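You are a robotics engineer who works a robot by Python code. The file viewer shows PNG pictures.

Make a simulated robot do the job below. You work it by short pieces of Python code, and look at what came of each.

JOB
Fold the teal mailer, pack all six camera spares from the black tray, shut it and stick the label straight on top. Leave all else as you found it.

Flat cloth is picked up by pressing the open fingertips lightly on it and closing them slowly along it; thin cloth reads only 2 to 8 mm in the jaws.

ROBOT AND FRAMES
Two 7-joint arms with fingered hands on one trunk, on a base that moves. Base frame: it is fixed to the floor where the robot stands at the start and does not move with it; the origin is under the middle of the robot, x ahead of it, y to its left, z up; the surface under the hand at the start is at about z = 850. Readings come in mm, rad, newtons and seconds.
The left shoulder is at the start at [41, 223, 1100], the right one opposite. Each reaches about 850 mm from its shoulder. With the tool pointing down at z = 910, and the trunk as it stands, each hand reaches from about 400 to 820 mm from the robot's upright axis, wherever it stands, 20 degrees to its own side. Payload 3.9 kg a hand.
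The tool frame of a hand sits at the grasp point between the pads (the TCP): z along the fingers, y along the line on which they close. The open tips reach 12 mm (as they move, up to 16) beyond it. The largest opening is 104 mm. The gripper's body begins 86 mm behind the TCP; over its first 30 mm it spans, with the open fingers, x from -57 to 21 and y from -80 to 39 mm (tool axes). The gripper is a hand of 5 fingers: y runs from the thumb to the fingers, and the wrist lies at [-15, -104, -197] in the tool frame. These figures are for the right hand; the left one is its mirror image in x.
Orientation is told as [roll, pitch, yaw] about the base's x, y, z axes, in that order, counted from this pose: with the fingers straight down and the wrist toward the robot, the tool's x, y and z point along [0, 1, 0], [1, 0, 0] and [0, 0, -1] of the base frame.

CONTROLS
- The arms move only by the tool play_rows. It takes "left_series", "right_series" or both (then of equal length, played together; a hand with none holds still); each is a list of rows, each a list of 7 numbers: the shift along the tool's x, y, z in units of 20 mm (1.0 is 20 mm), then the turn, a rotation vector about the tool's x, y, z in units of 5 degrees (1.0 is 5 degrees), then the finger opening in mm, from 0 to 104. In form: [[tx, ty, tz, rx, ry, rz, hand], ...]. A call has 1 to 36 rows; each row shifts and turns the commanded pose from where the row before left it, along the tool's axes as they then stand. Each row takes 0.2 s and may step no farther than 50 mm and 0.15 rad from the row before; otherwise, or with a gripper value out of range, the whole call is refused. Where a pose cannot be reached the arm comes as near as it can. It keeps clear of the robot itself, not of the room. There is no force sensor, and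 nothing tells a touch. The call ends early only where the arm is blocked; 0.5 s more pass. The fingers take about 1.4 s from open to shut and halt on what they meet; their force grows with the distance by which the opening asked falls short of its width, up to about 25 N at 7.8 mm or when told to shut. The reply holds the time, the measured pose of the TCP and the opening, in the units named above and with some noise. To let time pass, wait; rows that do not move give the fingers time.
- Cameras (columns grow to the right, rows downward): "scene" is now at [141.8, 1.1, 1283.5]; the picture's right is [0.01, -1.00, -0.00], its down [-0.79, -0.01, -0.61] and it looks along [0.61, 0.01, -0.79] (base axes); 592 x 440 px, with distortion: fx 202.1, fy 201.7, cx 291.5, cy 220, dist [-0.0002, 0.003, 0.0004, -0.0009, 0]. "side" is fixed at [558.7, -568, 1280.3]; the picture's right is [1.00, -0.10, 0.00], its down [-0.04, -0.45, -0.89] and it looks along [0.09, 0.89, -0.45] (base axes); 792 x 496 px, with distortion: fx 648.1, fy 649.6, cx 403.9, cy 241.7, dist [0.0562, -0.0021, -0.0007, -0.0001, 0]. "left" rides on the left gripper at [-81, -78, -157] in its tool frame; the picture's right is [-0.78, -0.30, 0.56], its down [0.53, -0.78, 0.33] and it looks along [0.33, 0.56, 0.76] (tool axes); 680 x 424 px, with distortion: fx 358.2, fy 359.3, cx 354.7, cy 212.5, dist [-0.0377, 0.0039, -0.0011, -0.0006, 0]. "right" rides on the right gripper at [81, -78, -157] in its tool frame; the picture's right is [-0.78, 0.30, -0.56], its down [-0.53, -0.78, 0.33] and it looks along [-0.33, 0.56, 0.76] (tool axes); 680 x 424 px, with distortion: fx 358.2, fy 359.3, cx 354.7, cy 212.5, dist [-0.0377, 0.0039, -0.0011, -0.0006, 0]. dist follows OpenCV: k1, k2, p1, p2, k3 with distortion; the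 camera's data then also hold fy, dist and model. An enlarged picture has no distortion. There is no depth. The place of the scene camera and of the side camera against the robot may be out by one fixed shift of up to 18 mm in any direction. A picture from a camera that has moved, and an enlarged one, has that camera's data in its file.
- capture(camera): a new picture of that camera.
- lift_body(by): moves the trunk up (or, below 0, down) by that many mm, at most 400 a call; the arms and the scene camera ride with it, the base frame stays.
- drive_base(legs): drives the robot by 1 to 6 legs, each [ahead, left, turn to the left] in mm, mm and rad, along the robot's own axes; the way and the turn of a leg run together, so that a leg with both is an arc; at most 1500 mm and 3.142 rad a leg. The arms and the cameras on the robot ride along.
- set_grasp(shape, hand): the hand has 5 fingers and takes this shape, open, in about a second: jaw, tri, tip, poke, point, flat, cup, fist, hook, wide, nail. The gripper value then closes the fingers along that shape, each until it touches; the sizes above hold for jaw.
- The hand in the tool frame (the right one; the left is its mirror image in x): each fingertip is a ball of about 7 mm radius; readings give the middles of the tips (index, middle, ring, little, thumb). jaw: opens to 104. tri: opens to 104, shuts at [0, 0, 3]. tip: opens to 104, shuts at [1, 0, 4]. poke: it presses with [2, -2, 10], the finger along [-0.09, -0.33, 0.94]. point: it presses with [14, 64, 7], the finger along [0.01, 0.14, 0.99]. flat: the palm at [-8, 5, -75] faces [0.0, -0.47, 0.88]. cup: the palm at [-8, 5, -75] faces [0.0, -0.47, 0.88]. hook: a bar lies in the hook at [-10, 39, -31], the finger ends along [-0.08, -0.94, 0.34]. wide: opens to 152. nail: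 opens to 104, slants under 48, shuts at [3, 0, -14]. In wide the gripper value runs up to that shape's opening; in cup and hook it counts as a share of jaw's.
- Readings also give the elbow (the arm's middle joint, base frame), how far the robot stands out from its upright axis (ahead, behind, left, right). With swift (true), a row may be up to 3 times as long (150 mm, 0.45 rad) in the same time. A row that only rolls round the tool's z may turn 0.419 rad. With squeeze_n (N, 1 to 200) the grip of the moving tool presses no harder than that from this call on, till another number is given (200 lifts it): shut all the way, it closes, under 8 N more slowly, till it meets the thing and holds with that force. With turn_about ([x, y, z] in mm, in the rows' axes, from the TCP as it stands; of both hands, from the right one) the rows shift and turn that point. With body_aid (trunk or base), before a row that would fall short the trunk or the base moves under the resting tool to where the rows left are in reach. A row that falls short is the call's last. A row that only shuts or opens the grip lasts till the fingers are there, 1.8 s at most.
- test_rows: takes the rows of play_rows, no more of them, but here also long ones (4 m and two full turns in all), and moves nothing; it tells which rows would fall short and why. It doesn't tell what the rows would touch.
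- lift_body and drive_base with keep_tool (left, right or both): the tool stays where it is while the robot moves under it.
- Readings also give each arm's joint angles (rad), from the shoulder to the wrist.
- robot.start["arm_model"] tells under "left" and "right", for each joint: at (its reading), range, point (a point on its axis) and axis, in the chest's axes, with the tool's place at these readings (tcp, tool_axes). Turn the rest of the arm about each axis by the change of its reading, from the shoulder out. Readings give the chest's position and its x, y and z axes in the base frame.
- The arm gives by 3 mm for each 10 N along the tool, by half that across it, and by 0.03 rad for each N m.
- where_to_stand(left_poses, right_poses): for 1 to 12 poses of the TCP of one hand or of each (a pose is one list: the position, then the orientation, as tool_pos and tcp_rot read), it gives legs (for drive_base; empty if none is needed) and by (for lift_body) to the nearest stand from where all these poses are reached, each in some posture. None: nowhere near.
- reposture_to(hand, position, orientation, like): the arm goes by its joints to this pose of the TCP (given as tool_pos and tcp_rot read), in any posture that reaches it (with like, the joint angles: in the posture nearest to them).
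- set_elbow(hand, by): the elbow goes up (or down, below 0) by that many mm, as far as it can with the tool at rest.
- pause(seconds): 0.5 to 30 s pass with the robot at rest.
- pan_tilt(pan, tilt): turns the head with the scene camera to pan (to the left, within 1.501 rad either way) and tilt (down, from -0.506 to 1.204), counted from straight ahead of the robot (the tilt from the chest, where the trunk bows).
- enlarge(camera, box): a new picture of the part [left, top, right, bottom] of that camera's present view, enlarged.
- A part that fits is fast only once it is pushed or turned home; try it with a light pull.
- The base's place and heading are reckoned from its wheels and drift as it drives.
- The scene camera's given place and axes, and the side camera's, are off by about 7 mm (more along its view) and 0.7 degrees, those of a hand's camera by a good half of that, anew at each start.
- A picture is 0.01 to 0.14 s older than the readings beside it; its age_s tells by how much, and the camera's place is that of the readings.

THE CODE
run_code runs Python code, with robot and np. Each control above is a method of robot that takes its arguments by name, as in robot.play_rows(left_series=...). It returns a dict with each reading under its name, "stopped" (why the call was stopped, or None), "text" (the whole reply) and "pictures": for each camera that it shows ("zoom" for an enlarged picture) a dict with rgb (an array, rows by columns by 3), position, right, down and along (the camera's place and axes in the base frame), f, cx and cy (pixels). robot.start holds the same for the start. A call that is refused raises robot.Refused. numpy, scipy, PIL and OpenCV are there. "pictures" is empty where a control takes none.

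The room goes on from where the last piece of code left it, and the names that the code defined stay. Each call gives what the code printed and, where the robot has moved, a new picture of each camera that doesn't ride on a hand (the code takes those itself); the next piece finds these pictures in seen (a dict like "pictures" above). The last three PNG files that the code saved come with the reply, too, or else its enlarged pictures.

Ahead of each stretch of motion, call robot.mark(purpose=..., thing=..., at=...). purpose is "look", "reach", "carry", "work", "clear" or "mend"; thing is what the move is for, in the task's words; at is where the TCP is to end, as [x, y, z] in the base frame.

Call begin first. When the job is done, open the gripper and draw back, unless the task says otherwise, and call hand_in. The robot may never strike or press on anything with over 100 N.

Request:
begin()

```text
The code runs in /workdir/runs/start0.
clock: 0.0
left_tool_pos: [458.0, 189.3, 1039.0]
left_tcp_rot: [-0.002, 0.001, 0.0]
left_grip_width: 103.6
left_shape: jaw
left_fingertips: [[-6.3, 57.8, 3.2], [11.9, 58.4, 4.1], [27.7, 59.9, -0.5], [44.1, 57.1, -18.8], [0.5, -59.6, 2.3]]
left_joint angles: [1.478, 0.778, -0.812, 2.128, 1.117, -1.923, 1.042]
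left_elbow: [283.4, 444.3, 1065.0]
right_tool_pos: [467.2, -145.9, 1011.1]
right_tcp_rot: [0.0, 0.002, -0.002]
right_grip_width: 103.8
right_shape: jaw
right_fingertips: [[6.1, 58.0, 3.1], [-11.5, 59.1, 3.9], [-28.2, 59.7, 0.3], [-43.2, 56.8, -19.1], [-0.1, -59.7, 2.5]]
right_joint angles: [1.525, 0.707, -0.995, 2.117, -2.082, 1.848, -1.979]
right_elbow: [297.8, -423.8, 1071.8]
trunk travel left (down, up): [-220.0, 172.0]
robot x, y, heading: [0.5, -4.1, -0.001]
stands out: [543.0, 407.0, 520.0, 499.0]
chest position: [1.9, 0.3, 1103.7]
chest axes: [[0.9941, 0.0, -0.1082], [0.0, 1.0, -0.0002], [0.1082, 0.0002, 0.9941]]
head pan, tilt: [0.009, 0.801]
at 0 s; pictures: scene, side
```

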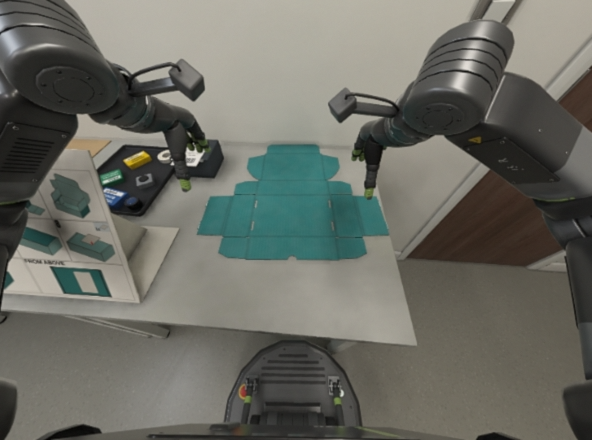

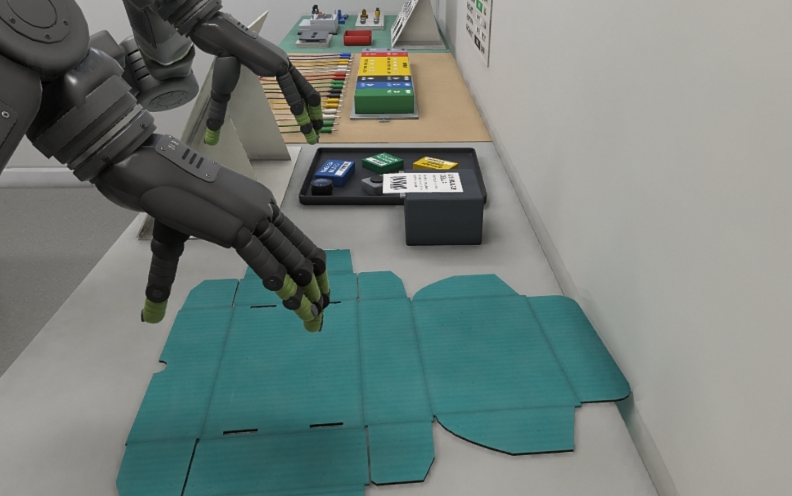

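```python
import json
print(robot.start.keys())
print(robot.start['arm_model'])
for k,v in robot.start['pictures'].items():
    print(k,{a:(b if a!='rgb' else b.shape) for a,b in v.items()})
r=robot.enlarge(camera='scene',box=[0,130,180,320])
r=robot.enlarge(camera='scene',box=[180,130,410,280])
r=robot.enlarge(camera='side',box=[280,130,500,260])
```

```text
dict_keys(['stopped', 'text', 'clock', 'left_tool_pos', 'left_tcp_rot', 'left_grip_width', 'left_shape', 'left_fingertips', 'left_joint angles', 'left_elbow', 'right_tool_pos', 'right_tcp_rot', 'right_grip_width', 'right_shape', 'right_fingertips', 'right_joint angles', 'right_elbow', 'trunk travel left (down, up)', 'robot x, y, heading', 'stands out', 'chest position', 'chest axes', 'head pan, tilt', 'pictures', 'arm_model'])
{'left': {'at': [1.47847, 0.77894, -0.8121, 2.12791, 1.11701, -1.923, 1.04196], 'range': [[-1.15192, 2.96706], [-0.40143, 2.56563], [-2.56563, 2.56563], [0.03491, 2.51327], [-2.86234, 2.86234], [-2.00713, 2.00713], [-3.00197, 3.00197]], 'point': [[38.2, 153.3, 0.5], [38.2, 222.9, 0.5], [107.8, 291.9, -5.8], [281.7, 442.7, -7.8], [310.4, 370.8, 53.7], [332.8, 204.2, 172.2], [370.4, 204.2, 132.1]], 'axis': [[0.0, -1.0, -0.0002], [0.0905, -0.0002, 0.9959], [-0.7088, -0.7025, 0.0643], [0.4156, -0.4895, -0.7666], [-0.1091, 0.8099, -0.5763], [-0.6294, -0.505, -0.5906], [-0.6846, 0.0006, 0.729]], 'slides': [False, False, False, False, False, False, False], 'tcp': [457.9, 189.1, -12.6], 'tool_axes': [[0.0, 1.0, -0.0008], [0.9941, 0.0001, 0.108], [0.108, -0.0008, -0.9941]]}, 'right': {'at': [1.52559, 0.70738, -0.99554, 2.11743, -2.082, 1.84795, -1.97955], 'range': [[-1.15192, 2.96706], [-0.40143, 2.56563], [-2.56563, 2.56563], [0.03491, 2.51327], [-2.86234, 2.86234], [-2.00713, 2.00713], [-3.00197, 3.00197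]], 'point': [[38.2, -153.7, 0.5], [38.2, -223.2, 0.4], [112.8, -287.1, -2.8], [298.3, -423.4, -0.1], [326.0, -342.5, 49.4], [344.7, -161.0, 144.3], [382.4, -161.0, 104.3]], 'axis': [[0.0, -1.0, -0.0002], [-0.0436, 0.0002, -0.999], [0.7593, -0.6499, -0.0333], [-0.3167, -0.4137, 0.8536], [0.091, 0.8825, 0.4615], [-0.6685, 0.3976, -0.6285], [0.685, 0.0002, -0.7285]], 'slides': [False, False, False, False, False, False, False], 'tcp': [469.9, -146.0, -40.4], 'tool_axes': [[-0.0001, 1.0, 0.0002], [0.9941, 0.0, 0.1087], [0.1087, 0.0003, -0.9941]]}}
scene {'position': array([1.4180e+02, 1.1000e+00, 1.2835e+03]), 'right': array([ 9.1e-03, -1.0e+00, -8.0e-04]), 'down': array([-0.7894, -0.0067, -0.6138]), 'along': array([ 0.6138,  0.0063, -0.7894]), 'f': 202.1, 'cx': 291.5, 'cy': 220.0, 'fy': 201.7, 'dist': array([-0.0002,  0.003 ,  0.0004, -0.0009,  0.    ]), 'model': 'radial', 'age_s': 0.044, 'rgb': (440, 592, 3)}
right {'position': array([ 390.4,  -63.4, 1169.1]), 'right': array([ 0.2977, -0.7762,  0.5557]), 'down': array([-0.777 , -0.5353, -0.3314]), 'along': array([ 0.5547, -0.3331, -0.7624]), 'f': 358.2, 'cx': 354.7, 'cy': 212.5, 'fy': 359.3, 'dist': array([-0.0377,  0.0039, -0.0011, -0.0006,  0.    ]), 'model': 'radial', 'age_s': 0.044, 'rgb': (424, 680, 3)}
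left {'position': array([ 380. ,  110.4, 1198.2]), 'right': array([-0.2972, -0.777 , -0.5549]), 'down': array([-0.7772,  0.5345, -0.3321]), 'along': array([ 0.5546,  0.3327, -0.7627]), 'f': 358.2, 'cx': 354.7, 'cy': 212.5, 'fy': 359.3, 'dist': array([-0.0377,  0.0039, -0.0011, -0.0006,  0.    ]), 'model': 'radial', 'age_s': 0.04, 'rgb': (424, 680, 3)}
side {'position': array([ 558.7, -568. , 1280.3]), 'right': array([ 0.9952, -0.0977,  0.    ]), 'down': array([-0.044 , -0.4482, -0.8928]), 'along': array([ 0.0872,  0.8886, -0.4504]), 'f': 648.1, 'cx': 403.9, 'cy': 241.7, 'fy': 649.6, 'dist': array([ 0.0562, -0.0021, -0.0007, -0.0001,  0.    ]), 'model': 'radial', 'age_s': 0.031, 'rgb': (496, 792, 3)}
at 0 s; pictures: 002_zoom.png, 003_zoom.png, 004_zoom.png
```

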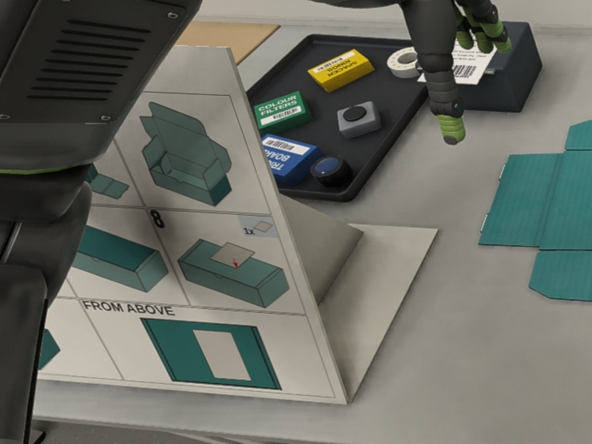

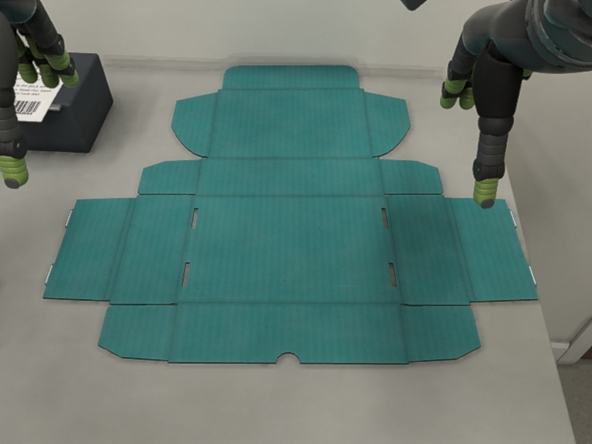

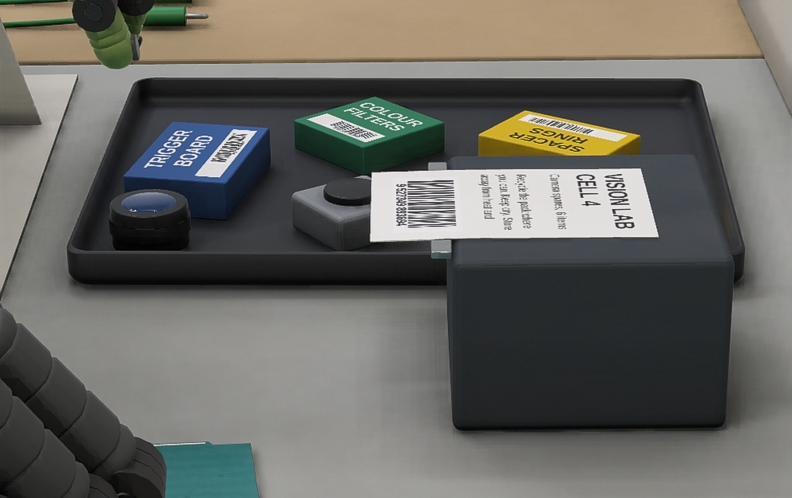

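```python
from PIL import Image
def save(r,cam,name=None):
    Image.fromarray(r['pictures'][cam]['rgb']).save(name or cam+'.png')
L0=robot.capture(camera='left'); save(L0,'left')
R0=robot.capture(camera='right'); save(R0,'right')
```

```text
at 0 s; pictures: left.png, right.png
```

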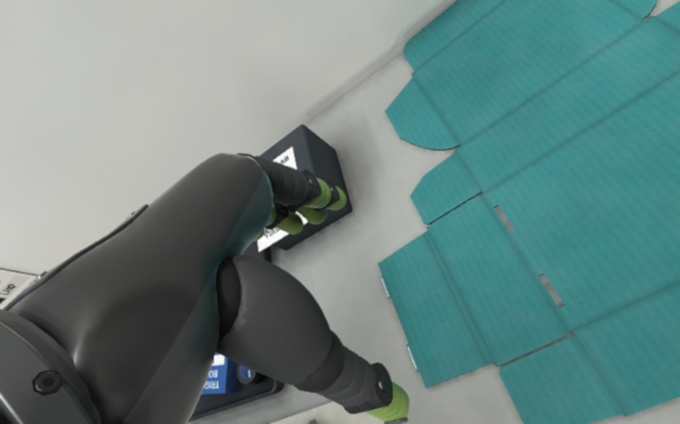

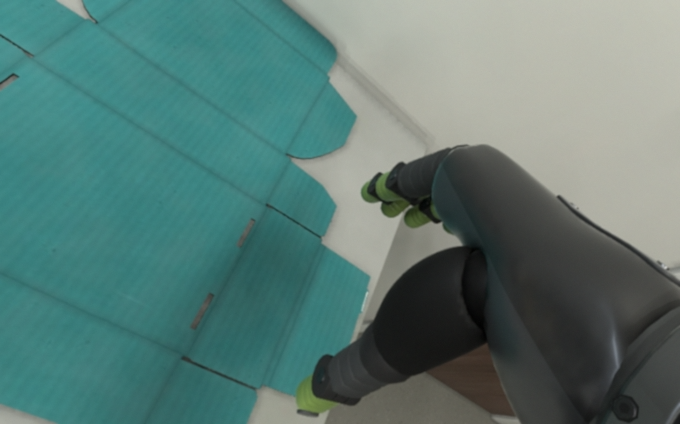

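```python
r=robot.enlarge(camera='scene',box=[0,145,150,310])
r=robot.enlarge(camera='side',box=[100,230,400,496])
r=robot.enlarge(camera='side',box=[350,230,650,496])
```

```text
at 0 s; pictures: 007_zoom.png, 008_zoom.png, 009_zoom.png
```

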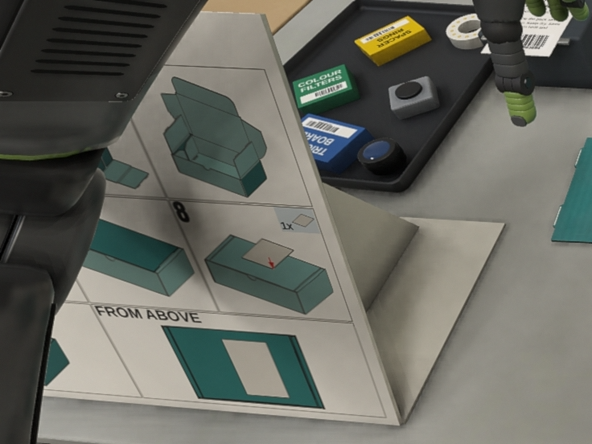

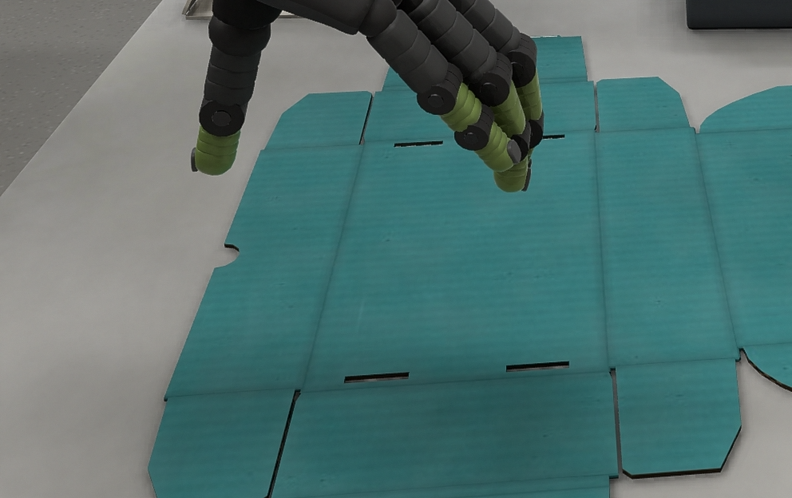

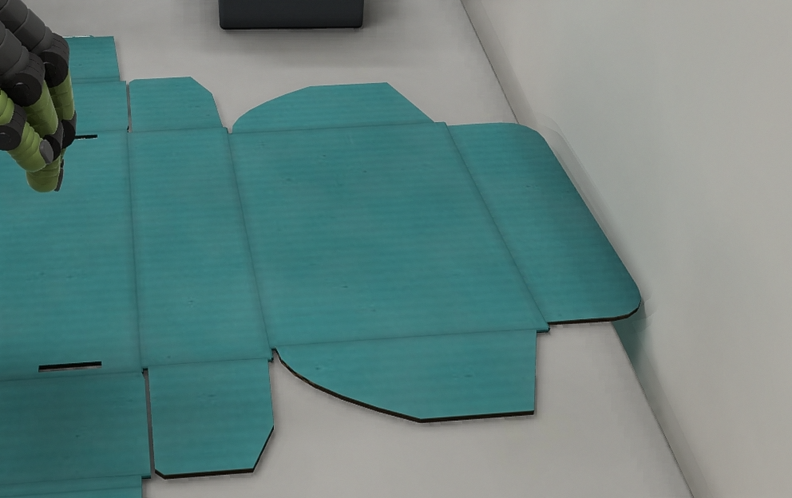

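```python
import cv2
from scipy.spatial.transform import Rotation as Rot
def camK(c):
    K=np.array([[c['f'],0,c['cx']],[0,c.get('fy',c['f']),c['cy']],[0,0,1.]])
    d=np.array(c.get('dist',np.zeros(5)),float) if c.get('dist',None) is not None else np.zeros(5)
    Rm=np.array([c['right'],c['down'],c['along']],float)
    return K,d,Rm,np.array(c['position'],float)
def proj(c,P):
    K,d,Rm,p=camK(c); P=np.atleast_2d(np.array(P,float))
    Q=(P-p)@Rm.T
    x=Q[:,0]/Q[:,2]; y=Q[:,1]/Q[:,2]; r2=x*x+y*y
    k=1+d[0]*r2+d[1]*r2*r2+d[4]*r2**3
    xd=x*k+2*d[2]*x*y+d[3]*(r2+2*x*x); yd=y*k+d[2]*(r2+2*y*y)+2*d[3]*x*y
    u=np.stack([K[0,0]*xd+K[0,2],K[1,1]*yd+K[1,2]],1)
    u[Q[:,2]<=1]=-1e4
    return u
def ray(c,uv):
    K,d,Rm,p=camK(c)
    n=cv2.undistortPoints(np.array(uv,float).reshape(-1,1,2),K,d).reshape(-1,2)
    v=np.c_[n,np.ones(len(n))]@Rm
    return p,v/np.linalg.norm(v,axis=1,keepdims=True)
def bp(c,uv,z):
    p,v=ray(c,uv); t=(z-p[2])/v[:,2]
    return p+v*t[:,None]
def tri(obs):
    A=np.zeros((3,3));b=np.zeros(3);rs=[]
    for c,uv in obs:
        p,v=ray(c,uv);v=v[0];M=np.eye(3)-np.outer(v,v);A+=M;b+=M@p;rs.append((p,M))
    X=np.linalg.solve(A,b)
    return X,[round(float(np.linalg.norm(M@(X-p))),1) for p,M in rs]
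def ortho(c,z,xr,yr,s=2,grid=50,name=None):
    # image: up = +x, left = +y
    xs=np.arange(xr[1],xr[0],-1/s); ys=np.arange(yr[1],yr[0],-1/s)
    X,Y=np.meshgrid(xs,ys,indexing='ij')
    u=proj(c,np.c_[X.ravel(),Y.ravel(),np.full(X.size,z)]).astype(np.float32)
    im=cv2.remap(c['rgb'],u[:,0].reshape(X.shape),u[:,1].reshape(X.shape),cv2.INTER_CUBIC)
    im=np.ascontiguousarray(im)
    if grid:
        for x in range(int(np.ceil(xr[0]/grid)*grid),int(xr[1]),grid):
            r=int(round((xr[1]-x)*s)); 
            if r<im.shape[0]: im[r,::4]=(255,255,0)
            cv2.putText(im,str(x),(2,r-2),0,0.4,(255,0,0),1)
        for y in range(int(np.ceil(yr[0]/grid)*grid),int(yr[1]),grid):
            r=int(round((yr[1]-y)*s)); 
            if r<im.shape[1]: im[::4,r]=(255,255,0)
            cv2.putText(im,str(y),(r+2,12),0,0.4,(255,0,0),1)
    if name: Image.fromarray(im).save(name)
    return im
S0=robot.start['pictures']
zs=robot.enlarge(camera='scene',box=[180,130,410,280])['pictures']['zoom']
print({a:b for a,b in zs.items() if a!='rgb'})
ortho(zs,852,(340,820),(-300,280),2,name='o1.png');
ortho(S0['side'],852,(340,820),(-300,280),2,name='o2.png');
a=ortho(L0['pictures']['left'],852,(340,820),(-300,280),2)
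b=ortho(R0['pictures']['right'],852,(340,820),(-300,280),2)
a[:,580:]=b[:,580:]
Image.fromarray(a).save('o3.png')
```

```text
{'position': array([1.4180e+02, 1.1000e+00, 1.2835e+03]), 'right': array([ 9.1e-03, -1.0e+00, -8.0e-04]), 'down': array([-0.7894, -0.0067, -0.6138]), 'along': array([ 0.6138,  0.0063, -0.7894]), 'f': 520.1, 'cx': 286.4, 'cy': 260.8, 'age_s': 0.044}
at 0 s; pictures: o1.png, o2.png, o3.png
```

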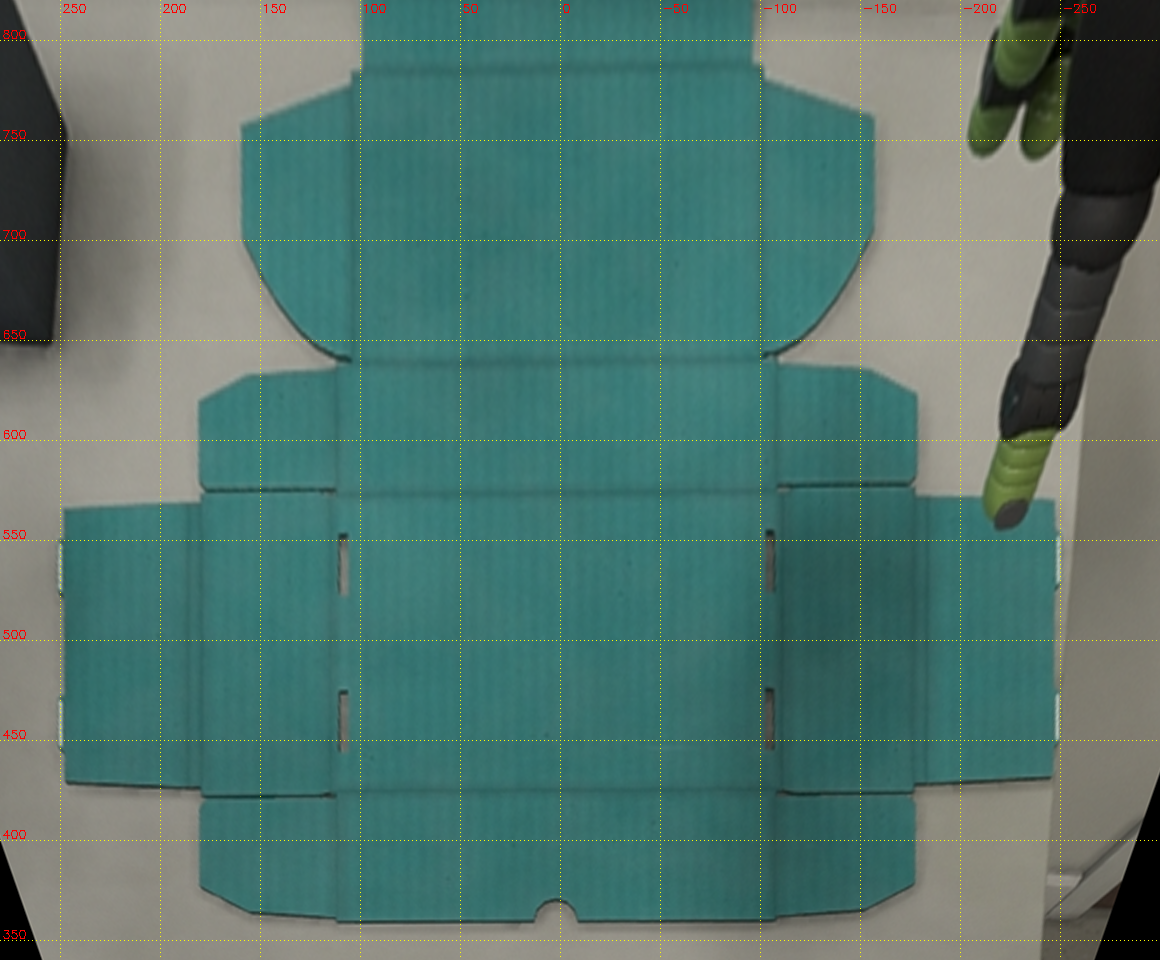

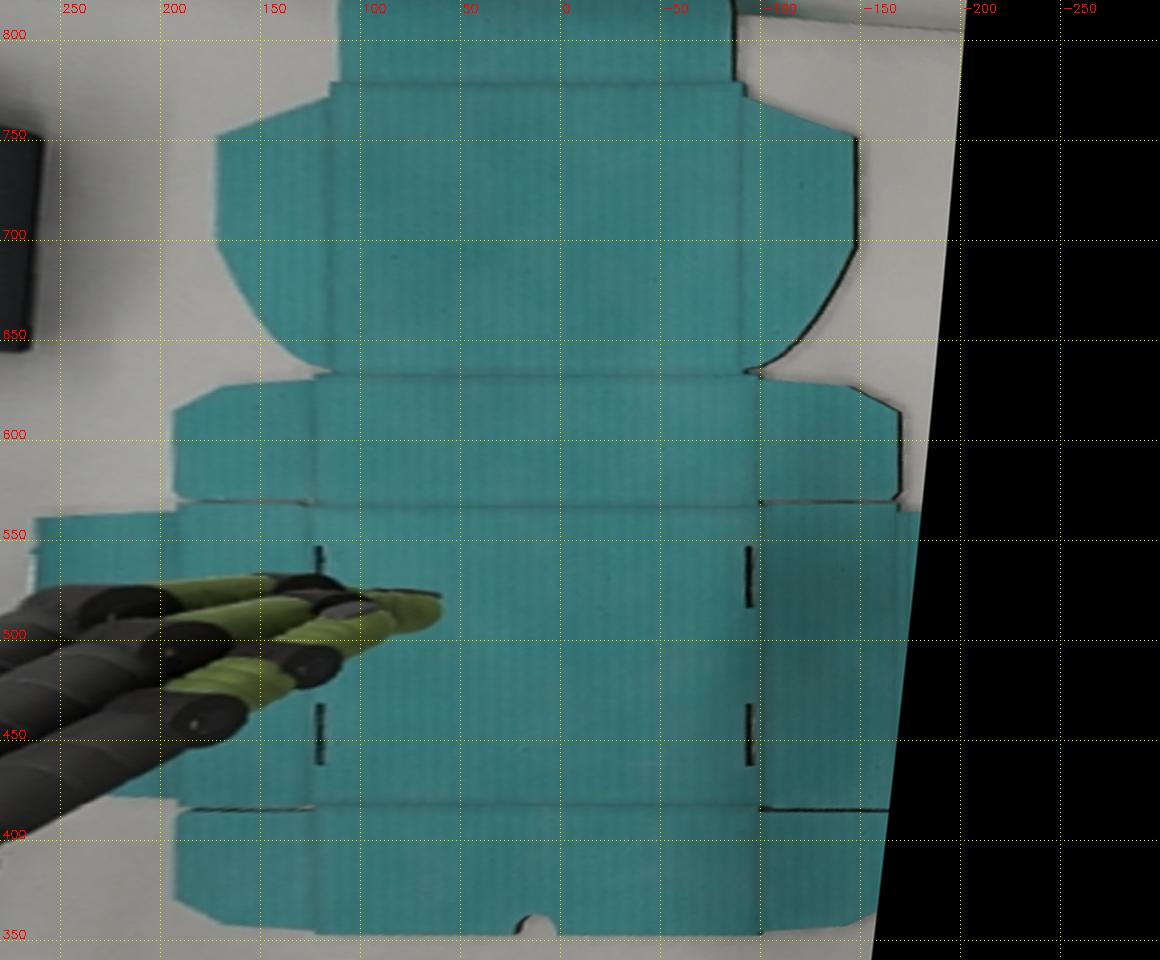

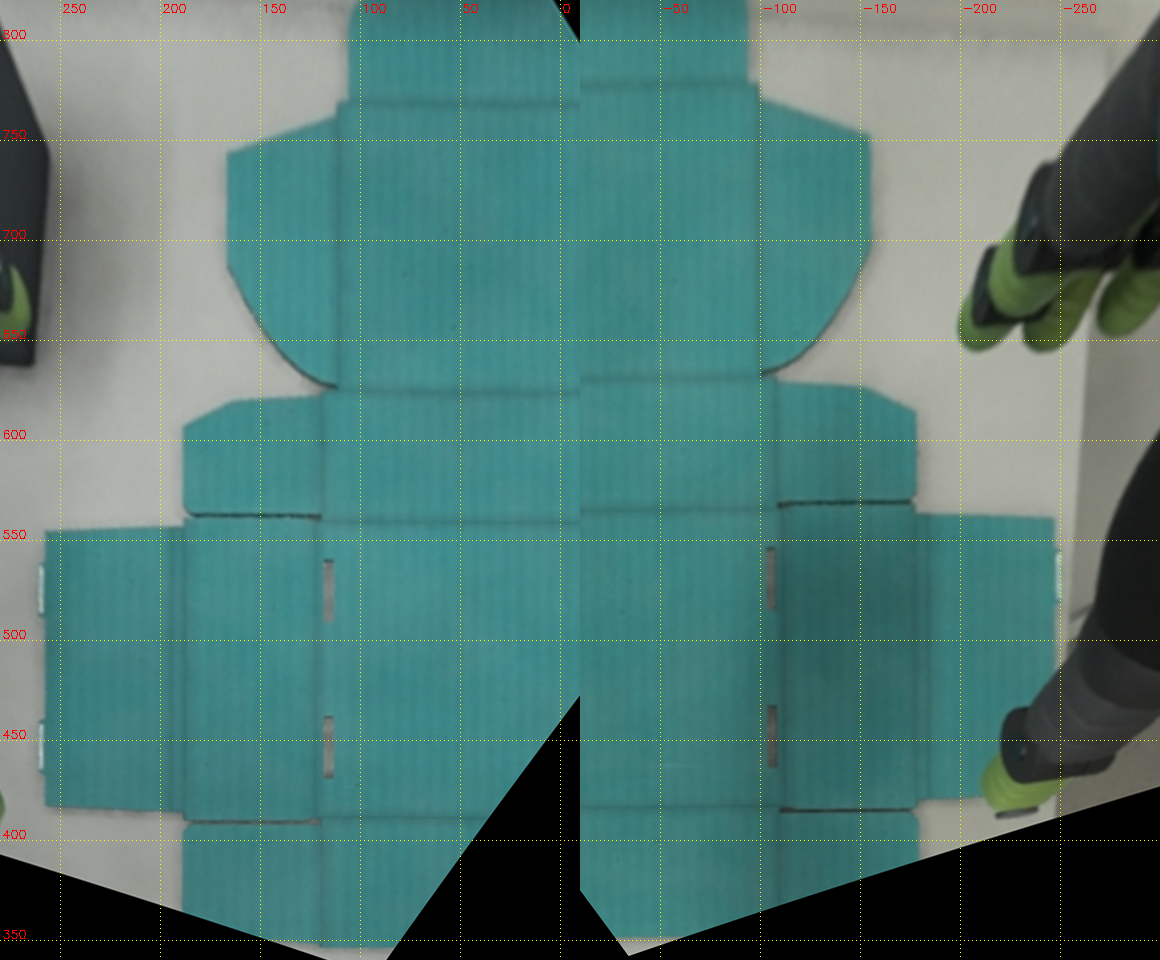

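```python
def zoom(cam,box):
    return robot.enlarge(camera=cam,box=[int(b) for b in box])['pictures']['zoom']
z1=zoom('side',[100,400,260,496])
z2=zoom('side',[340,400,500,496])
z3=zoom('side',[500,340,660,470])
```

```text
at 0 s; pictures: 011_zoom.png, 012_zoom.png, 013_zoom.png
```

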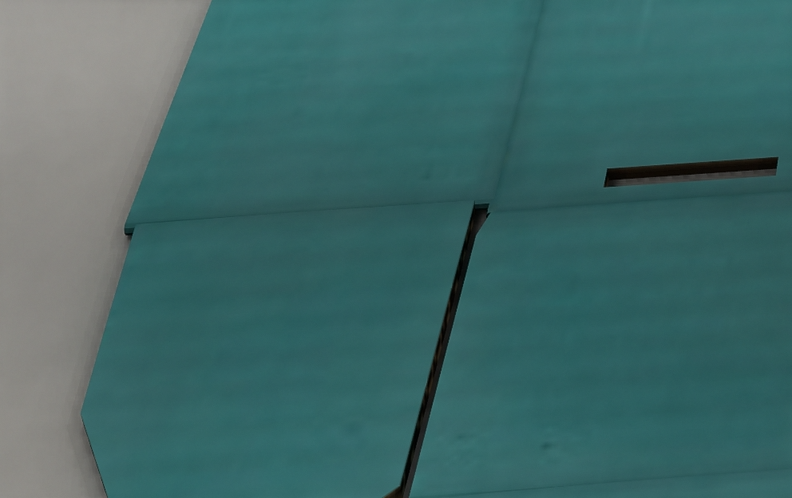

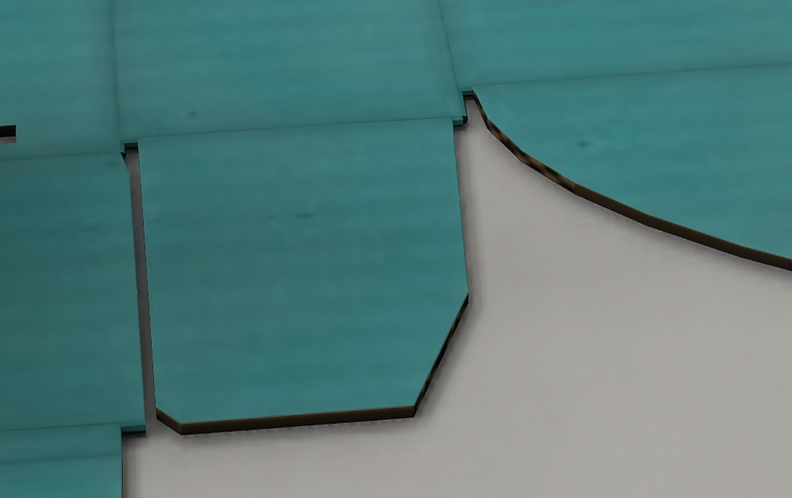

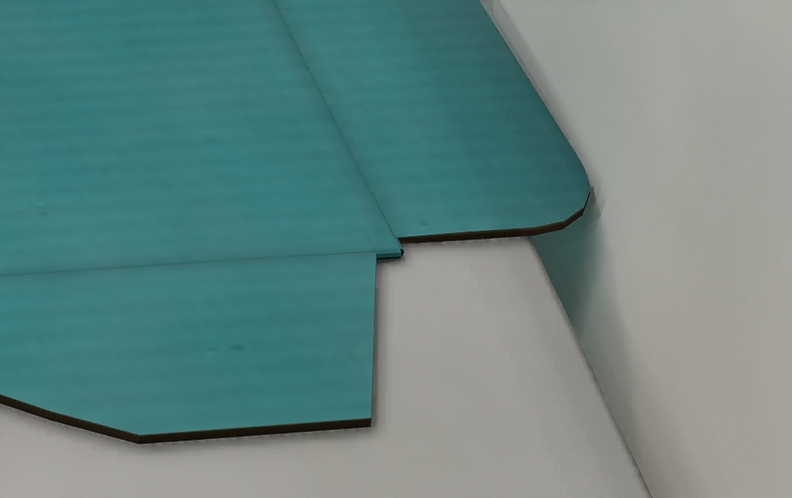

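```python
z4=zoom('scene',[190,190,290,265])
z5=zoom('scene',[300,190,400,265])
z6=zoom('scene',[235,135,350,205])
```

```text
at 0 s; pictures: 014_zoom.png, 015_zoom.png, 016_zoom.png
```

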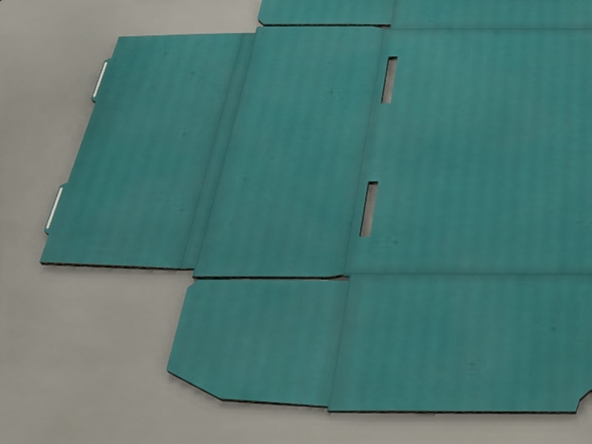

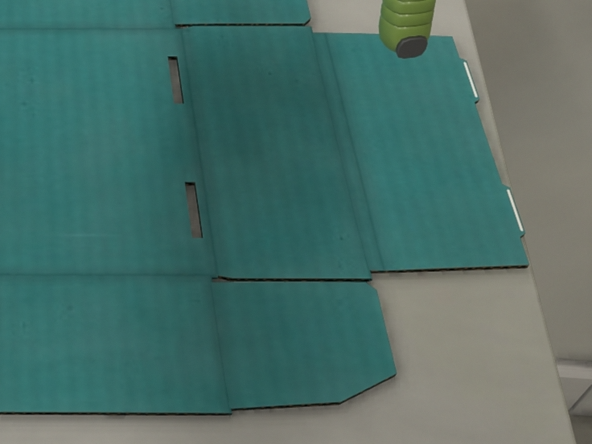

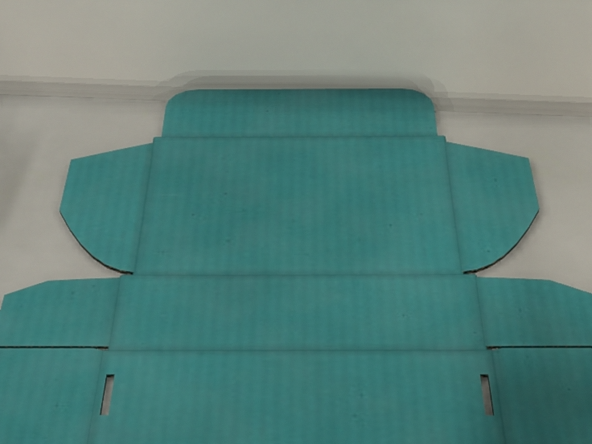

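```python
R0m=np.array([[0,1,0],[1,0,0],[0,0,-1.]]).T  # columns: tool axes
def rpy2R(rpy): return Rot.from_euler('xyz',rpy).as_matrix()@R0m
def R2rpy(Rm): return Rot.from_matrix(Rm@R0m.T).as_euler('xyz')
def pose(r,h): return np.array(r[h+'_tool_pos'],float), rpy2R(r[h+'_tcp_rot'])
def tips(r,h):
    p,Rm=pose(r,h); return p+np.array(r[h+'_fingertips'])@Rm.T
def zoom_at(cam,c,P,half):
    u=proj(c,P)[0]; H,W=c['rgb'].shape[:2]; hh=half*H/W
    l=min(max(u[0]-half,0),W-2*half); t=min(max(u[1]-hh,0),H-2*hh)
    return zoom(cam,[l,t,l+2*half,t+2*hh])
def draw_tips(z,T,rad=7,col=(255,0,0)):
    im=np.ascontiguousarray(z['rgb'].copy())
    for P in T:
        u=proj(z,P)[0]; d=(P-z['position'])@z['along']
        if abs(u[0])<5000 and abs(u[1])<5000: cv2.circle(im,(int(round(u[0])),int(round(u[1]))),int(round(rad*z['f']/d)),col,1)
    return im
st=robot.start
TL=tips(st,'left');TR=tips(st,'right')
ZT={}
ZT['scL']=zoom_at('scene',S0['scene'],(TL[0]+TL[4])/2,49)
ZT['scR']=zoom_at('scene',S0['scene'],(TR[0]+TR[4])/2,49)
ZT['siL']=zoom_at('side',S0['side'],(TL[0]+TL[4])/2,80)
ZT['siR']=zoom_at('side',S0['side'],(TR[0]+TR[4])/2,110)
ZT['lL']=zoom_at('left',S0['left'],(TL[0]+TL[4])/2,220)
ZT['rR']=zoom_at('right',S0['right'],(TR[0]+TR[4])/2,220)
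T=np.r_[TL,TR]
Image.fromarray(np.hstack([draw_tips(ZT['scL'],T),draw_tips(ZT['scR'],T)])).save('a.png')
Image.fromarray(np.hstack([draw_tips(ZT['siL'],T),draw_tips(ZT['siR'],T)])).save('b.png')
Image.fromarray(np.hstack([draw_tips(ZT['lL'],T),draw_tips(ZT['rR'],T)])).save('c.png')
for k in ZT: print(k,ZT[k]['rgb'].shape,np.round(proj(ZT[k],TL if k[-1]=='L' else TR)).tolist())
```

```text
scL (444, 592, 3) [[361.0, 120.0], [311.0, 121.0], [262.0, 107.0], [188.0, 63.0], [229.0, 353.0]]
scR (444, 592, 3) [[260.0, 122.0], [307.0, 122.0], [354.0, 113.0], [416.0, 72.0], [351.0, 350.0]]
siL (498, 792, 3) [[644.0, 251.0], [649.0, 232.0], [657.0, 194.0], [643.0, 104.0], [147.0, 254.0]]
siR (498, 792, 3) [[679.0, 229.0], [681.0, 278.0], [680.0, 310.0], [655.0, 271.0], [101.0, 272.0]]
lL (423, 680, 3) [[301.0, 81.0], [269.0, 104.0], [234.0, 118.0], [177.0, 130.0], [392.0, 387.0]]
rR (423, 680, 3) [[379.0, 80.0], [410.0, 101.0], [444.0, 118.0], [501.0, 128.0], [287.0, 389.0]]
at 0 s; pictures: a.png, b.png, c.png
```

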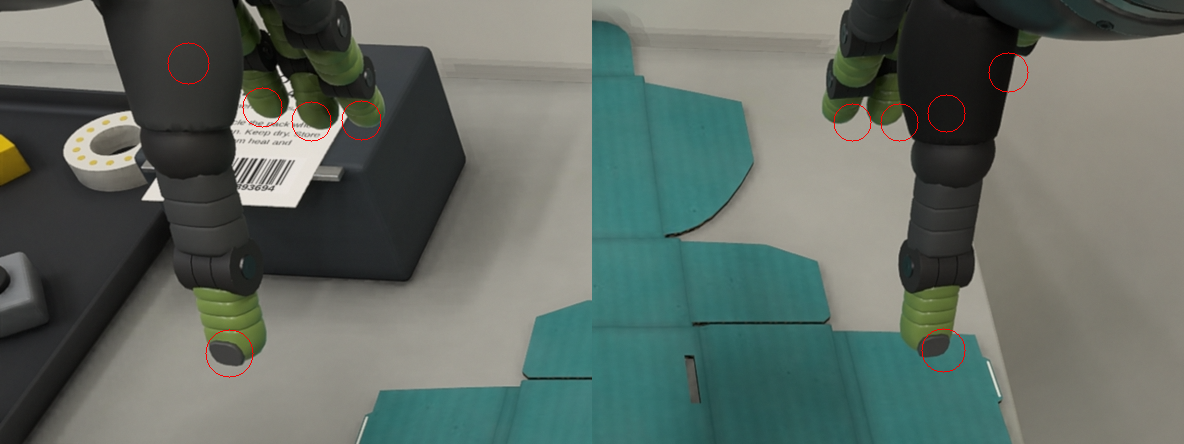

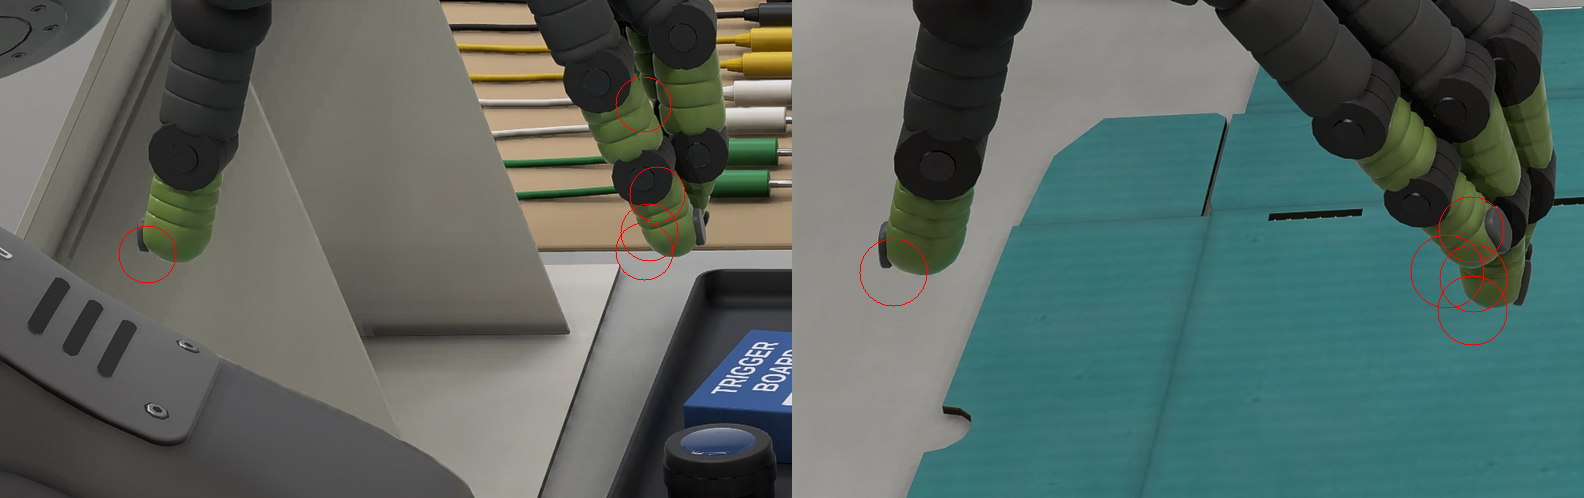

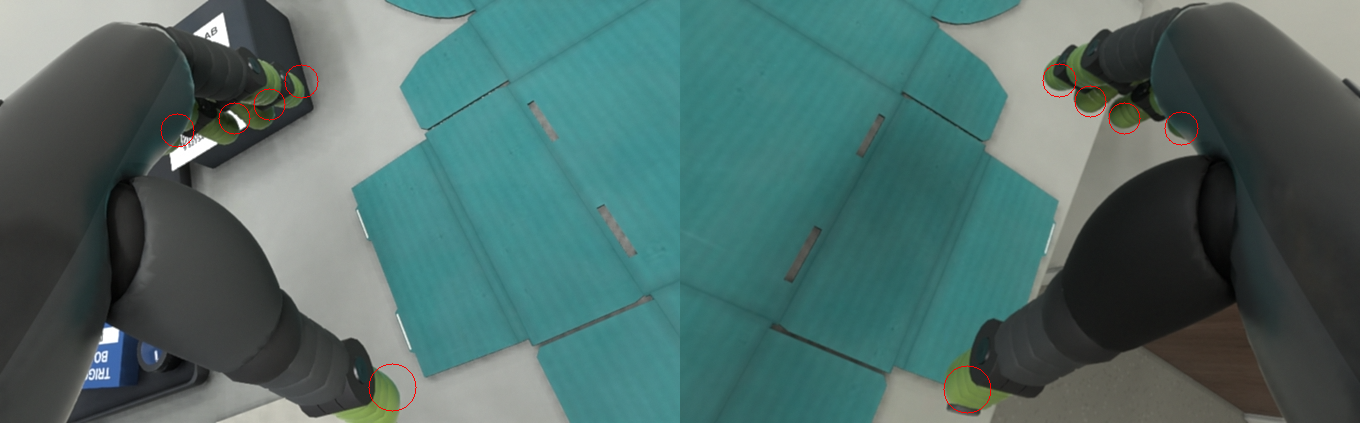

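```python
import io,contextlib
from scipy.optimize import least_squares
def tiles(cam,c,nx,ny,box=None):
    H,W=c['rgb'].shape[:2]; box=box or [0,0,W,H]
    w=(box[2]-box[0])/nx; h=(box[3]-box[1])/ny; out=[]
    for i in range(nx):
        for j in range(ny):
            out.append(zoom(cam,[max(0,box[0]+i*w-3),max(0,box[1]+j*h-3),min(W,box[0]+(i+1)*w+3),min(H,box[1]+(j+1)*h+3)]))
    return out
def mosaic(ts,z,xr,yr,s=3):
    acc=None
    for t in ts:
        t2=dict(t); t2['rgb']=np.maximum(t['rgb'],1)
        m=dict(t); mm=np.zeros_like(t['rgb']); mm[3:-3,3:-3]=255; m['rgb']=mm
        o=ortho(t2,z,xr,yr,s,0); k=ortho(m,z,xr,yr,s,0)[...,0]>250
        if acc is None: acc=np.zeros_like(o)
        acc[k]=o[k]
    return acc
TI={'scene':tiles('scene',S0['scene'],3,2,[190,135,400,270]),'side':tiles('side',S0['side'],3,2,[100,235,660,496]),
    'left':tiles('left',S0['left'],2,2,[340,0,680,424]),'right':tiles('right',S0['right'],2,2,[0,0,400,424])}
XR=(330,860);YR=(-280,280)
MO={k:mosaic(TI[k],852,XR,YR,3) for k in TI}
def teal(im):
    f=im.astype(float); return np.clip(((f[...,1]+f[...,2])/2-f[...,0])/(f.sum(2)/3+15)*2.5,0,1)
Image.fromarray((np.vstack([np.hstack([teal(MO['scene']),teal(MO['side'])]),np.hstack([teal(MO['left']),teal(MO['right'])])])*255).astype(np.uint8)[::2,::2]).save('a.png')
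```

```text
at 0 s; pictures: a.png
```

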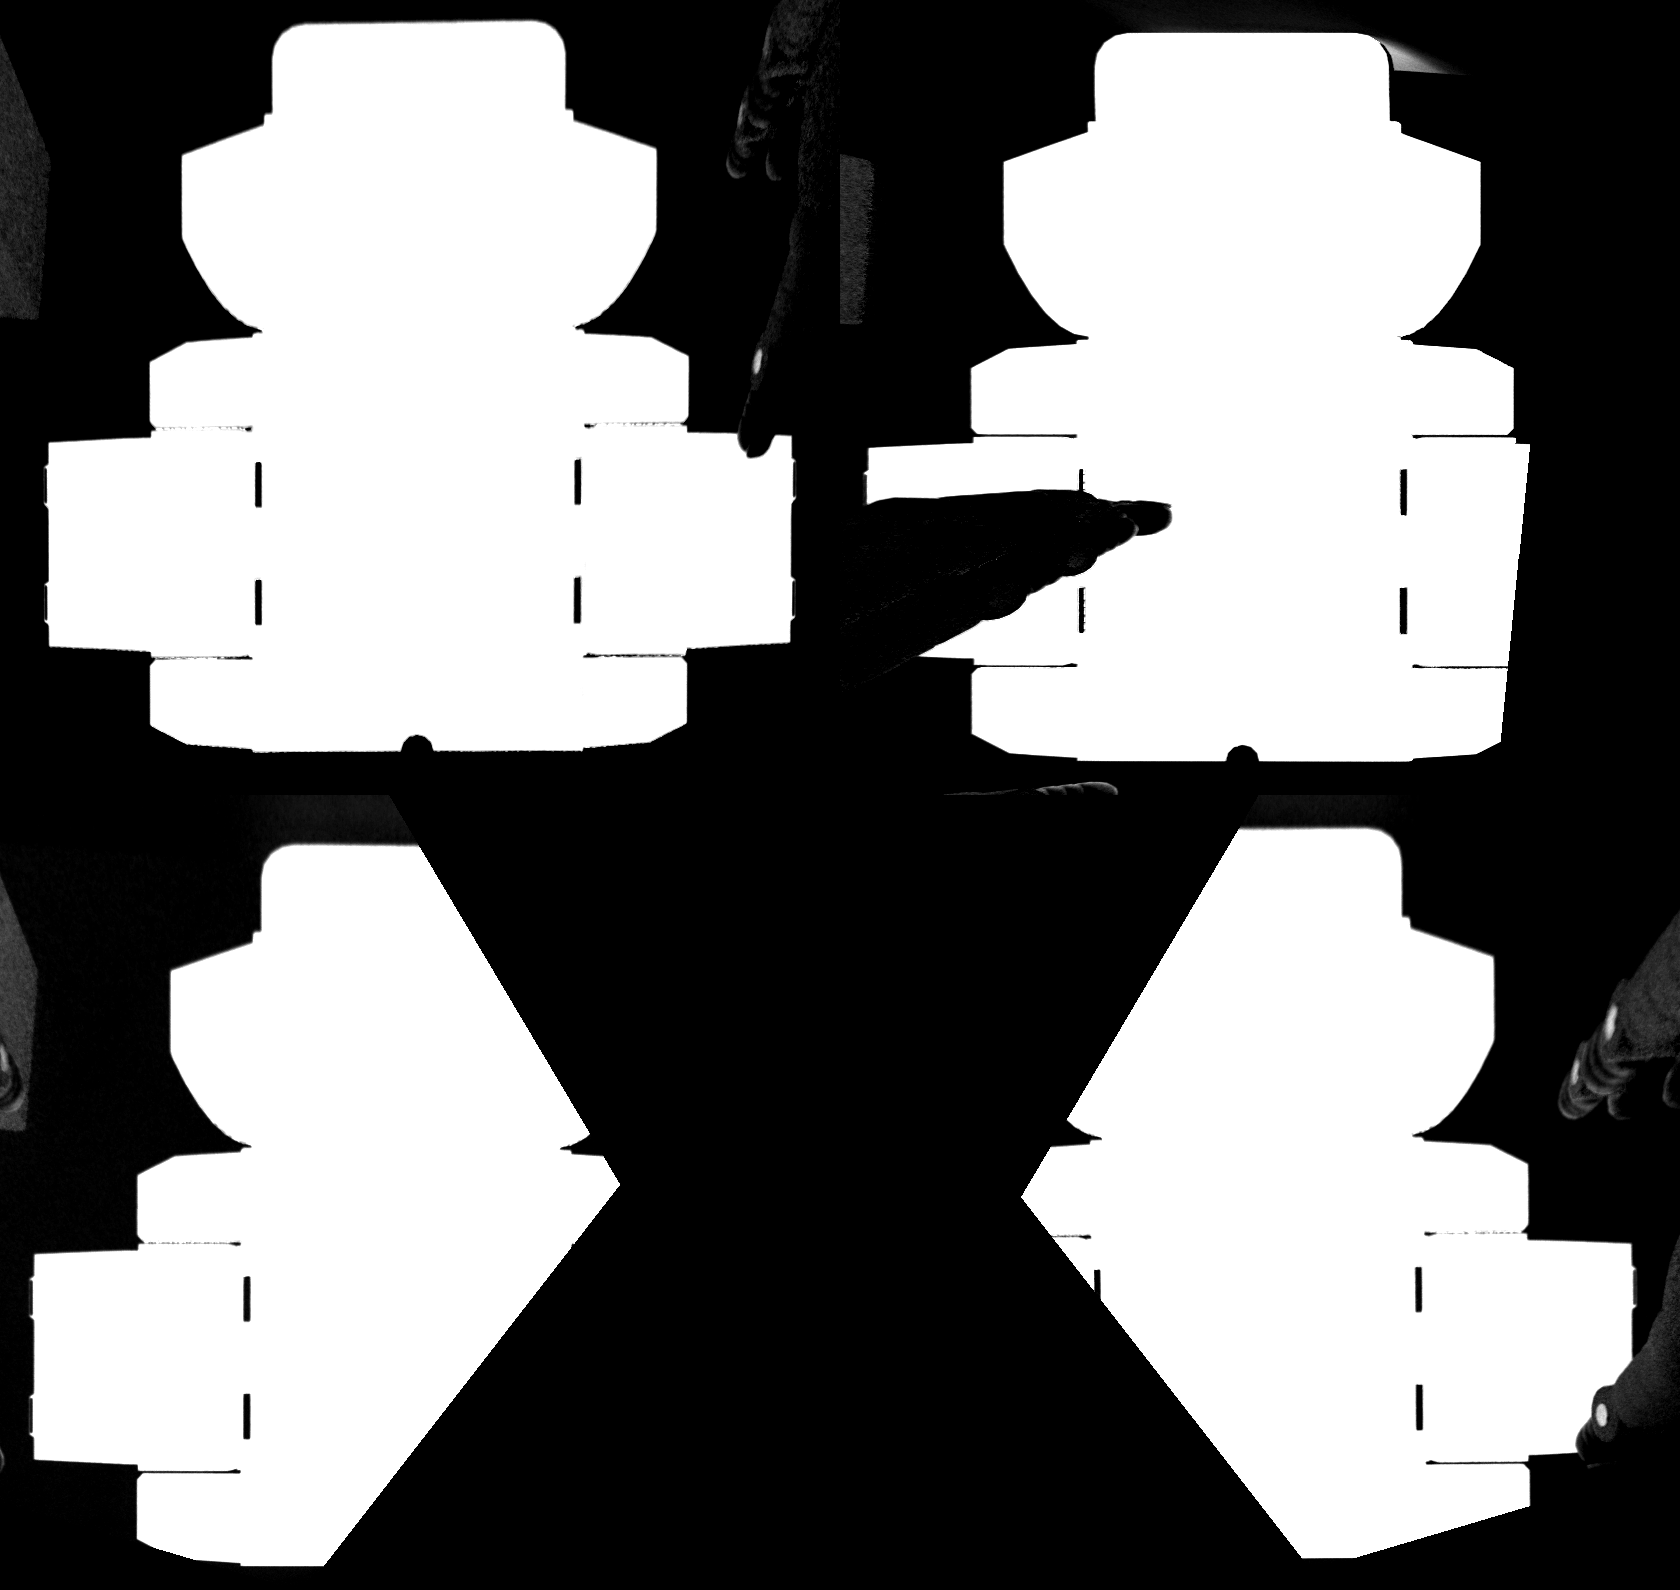

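```python
feat=np.array([(182,155),(182,238),(187,342),(150,362),(50,442),(50,646),(150,724),(187,744),(258,484),(258,602),(577,482),(577,600),(416,742),(656,149),(656,232),(651,337),(689,356),(790,642),(687,722),(650,742),(280,28),(558,25),(268,117),(570,112)])*2
def tl2(im):
    f=im.astype(np.float32); return cv2.GaussianBlur(np.clip(((f[...,1]+f[...,2])/2-f[...,0])/45,0,1),(0,0),1.5)
TM={k:np.pad(tl2(MO[k]),150) for k in MO}; VAL={k:np.pad(MO[k].sum(2)>0,150) for k in MO}
obs=[]
init={'side':(-30,20),'left':(-24,42),'right':(0,22)}
for i,(u,v) in enumerate(feat):
    obs.append(('scene',i,(XR[1]-v/3,YR[1]-u/3)))
    h=56 if 8<=i<=11 else 40
    t=TM['scene'][v+150-h:v+150+h,u+150-h:u+150+h]
    for k in init:
        u0=u+init[k][0]+150;v0=v+init[k][1]+150;m=22
        if VAL[k][v0-h:v0+h,u0-h:u0+h].mean()<0.97: continue
        res=cv2.matchTemplate(TM[k][v0-h-m:v0+h+m,u0-h-m:u0+h+m],t,cv2.TM_CCOEFF_NORMED)
        _,mx,_,loc=cv2.minMaxLoc(res)
        if mx>0.9 and 0<loc[0]<2*m and 0<loc[1]<2*m:
            uu=u0-150+loc[0]-m;vv=v0-150+loc[1]-m
            obs.append((k,i,(XR[1]-vv/3,YR[1]-uu/3)))
print(len(obs),{k:sum(o[0]==k for o in obs) for k in MO})
cams=['scene','side','left','right']
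def camvec(c,P):
    K,d,Rm,p=camK(c); q=Rm@(np.array(P)-p); return q/np.linalg.norm(q)
OB=[(cams.index(k),i,camvec(S0[k],[xy[0],xy[1],852])) for k,i,xy in obs]
def rvec(z,uv):
    K,d,Rm,p=camK(z); q=np.array([(uv[0]-K[0,2])/K[0,0],(uv[1]-K[1,2])/K[1,1],1]); return q/np.linalg.norm(q)
TO=[(0,TL[0],rvec(ZT['scL'],(363,107))),(0,TL[1],rvec(ZT['scL'],(312,108))),(0,TL[4],rvec(ZT['scL'],(235,340))),
    (0,TR[0],rvec(ZT['scR'],(248,107))),(0,TR[1],rvec(ZT['scR'],(293,108))),(0,TR[4],rvec(ZT['scR'],(337,334))),
    (1,TL[0],rvec(ZT['siL'],(672,228))),(1,TL[4],rvec(ZT['siL'],(177,230))),(1,TR[4],rvec(ZT['siR'],(134,240))),(1,TR[2],rvec(ZT['siR'],(697,279))),
    (2,TL[0],rvec(ZT['lL'],(287,90))),(2,TL[1],rvec(ZT['lL'],(256,113))),(2,TL[2],rvec(ZT['lL'],(220,127))),(2,TL[4],rvec(ZT['lL'],(375,408))),
    (3,TR[0],rvec(ZT['rR'],(379,75))),(3,TR[1],rvec(ZT['rR'],(409,97))),(3,TR[2],rvec(ZT['rR'],(445,113))),(3,TR[4],rvec(ZT['rR'],(287,390)))]
def corr(c,x):
    K,d,Rm,p=camK(c)
    return Rot.from_rotvec(x[3:]).as_matrix()@Rm, p+Rm.T@x[:3]
def resid(x):
    C=[corr(S0[k],x[6*j:6*j+6]) for j,k in enumerate(cams)]
    z=x[24];P=x[25:].reshape(-1,2);r=[]
    for j,i,q in OB:
        w=C[j][0]@(np.r_[P[i],z]-C[j][1]); r+=list((w-q*(w@q))/0.4)
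    for j,X,q in TO:
        w=C[j][0]@(X-C[j][1]); r+=list((w-q*(w@q))/1.0)
    for j in range(4):
        r+=list(x[6*j:6*j+3]/(8 if j<2 else 3)); r+=list(x[6*j+3:6*j+6]/(0.009 if j<2 else 0.006))
    return np.array(r)
x0=np.r_[np.zeros(24),852,np.array([o[2] for o in obs if o[0]=='scene']).ravel()]
sol=least_squares(resid,x0,loss='soft_l1',x_scale='jac')
np.set_printoptions(suppress=True,precision=3,linewidth=150)
print(sol.x[:24].reshape(4,6),sol.x[24],np.sqrt(np.mean(sol.fun**2)))
cov=np.linalg.inv(sol.jac.T@sol.jac); print(np.sqrt(np.diag(cov))[24:27])
print(sol.x[25:].reshape(-1,2).round(1).tolist())
print(sol.fun[3*len(OB):3*len(OB)+3*len(TO)].reshape(-1,3).round(1).tolist())
CAL={k:sol.x[6*j:6*j+6].copy() for j,k in enumerate(cams)}
```

```text
62 {'scene': 24, 'side': 20, 'left': 10, 'right': 8}
[[ 6.999  2.787 -7.415  0.009  0.01  -0.001]
 [ 0.157  6.782 -2.226 -0.001  0.008 -0.   ]
 [ 3.557 -3.886  0.233 -0.003 -0.009  0.01 ]
 [ 0.573  0.341  0.918  0.007  0.004 -0.   ]] 853.4998482376634 0.3985111411593884
[0.783 1.342 1.067]
[[742.5, 157.8], [688.4, 157.8], [619.7, 154.9], [606.7, 179.0], [554.2, 245.9], [418.6, 245.8], [366.7, 178.6], [353.1, 153.5], [525.8, 106.7], [447.7, 106.4], [526.7, -105.6], [449.1, -106.3], [354.9, 0.4], [744.6, -155.8], [690.2, -156.3], [621.8, -153.5], [609.4, -178.8], [421.3, -247.4], [368.4, -179.8], [355.1, -155.4], [824.8, 93.0], [826.0, -90.6], [767.5, 100.7], [769.2, -99.2]]
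[[-0.1, 0.5, 0.1], [0.3, 0.6, 0.3], [-0.5, -0.7, -0.4], [0.5, -0.1, -0.2], [0.9, -0.4, -0.4], [-0.8, -0.8, 0.2], [-0.4, 0.5, 0.0], [-0.2, 0.6, 0.0], [-1.6, -0.0, -0.6], [0.4, -0.2, 0.1], [0.2, 0.7, 0.0], [-0.1, 0.6, -0.0], [0.4, 0.2, 0.1], [-0.6, -1.1, 0.6], [0.2, 0.1, -0.0], [0.7, -0.1, -0.1], [-0.0, 0.4, -0.0], [-0.0, -1.2, 0.6]]
at 0 s; pictures: none, as the robot has not moved
```

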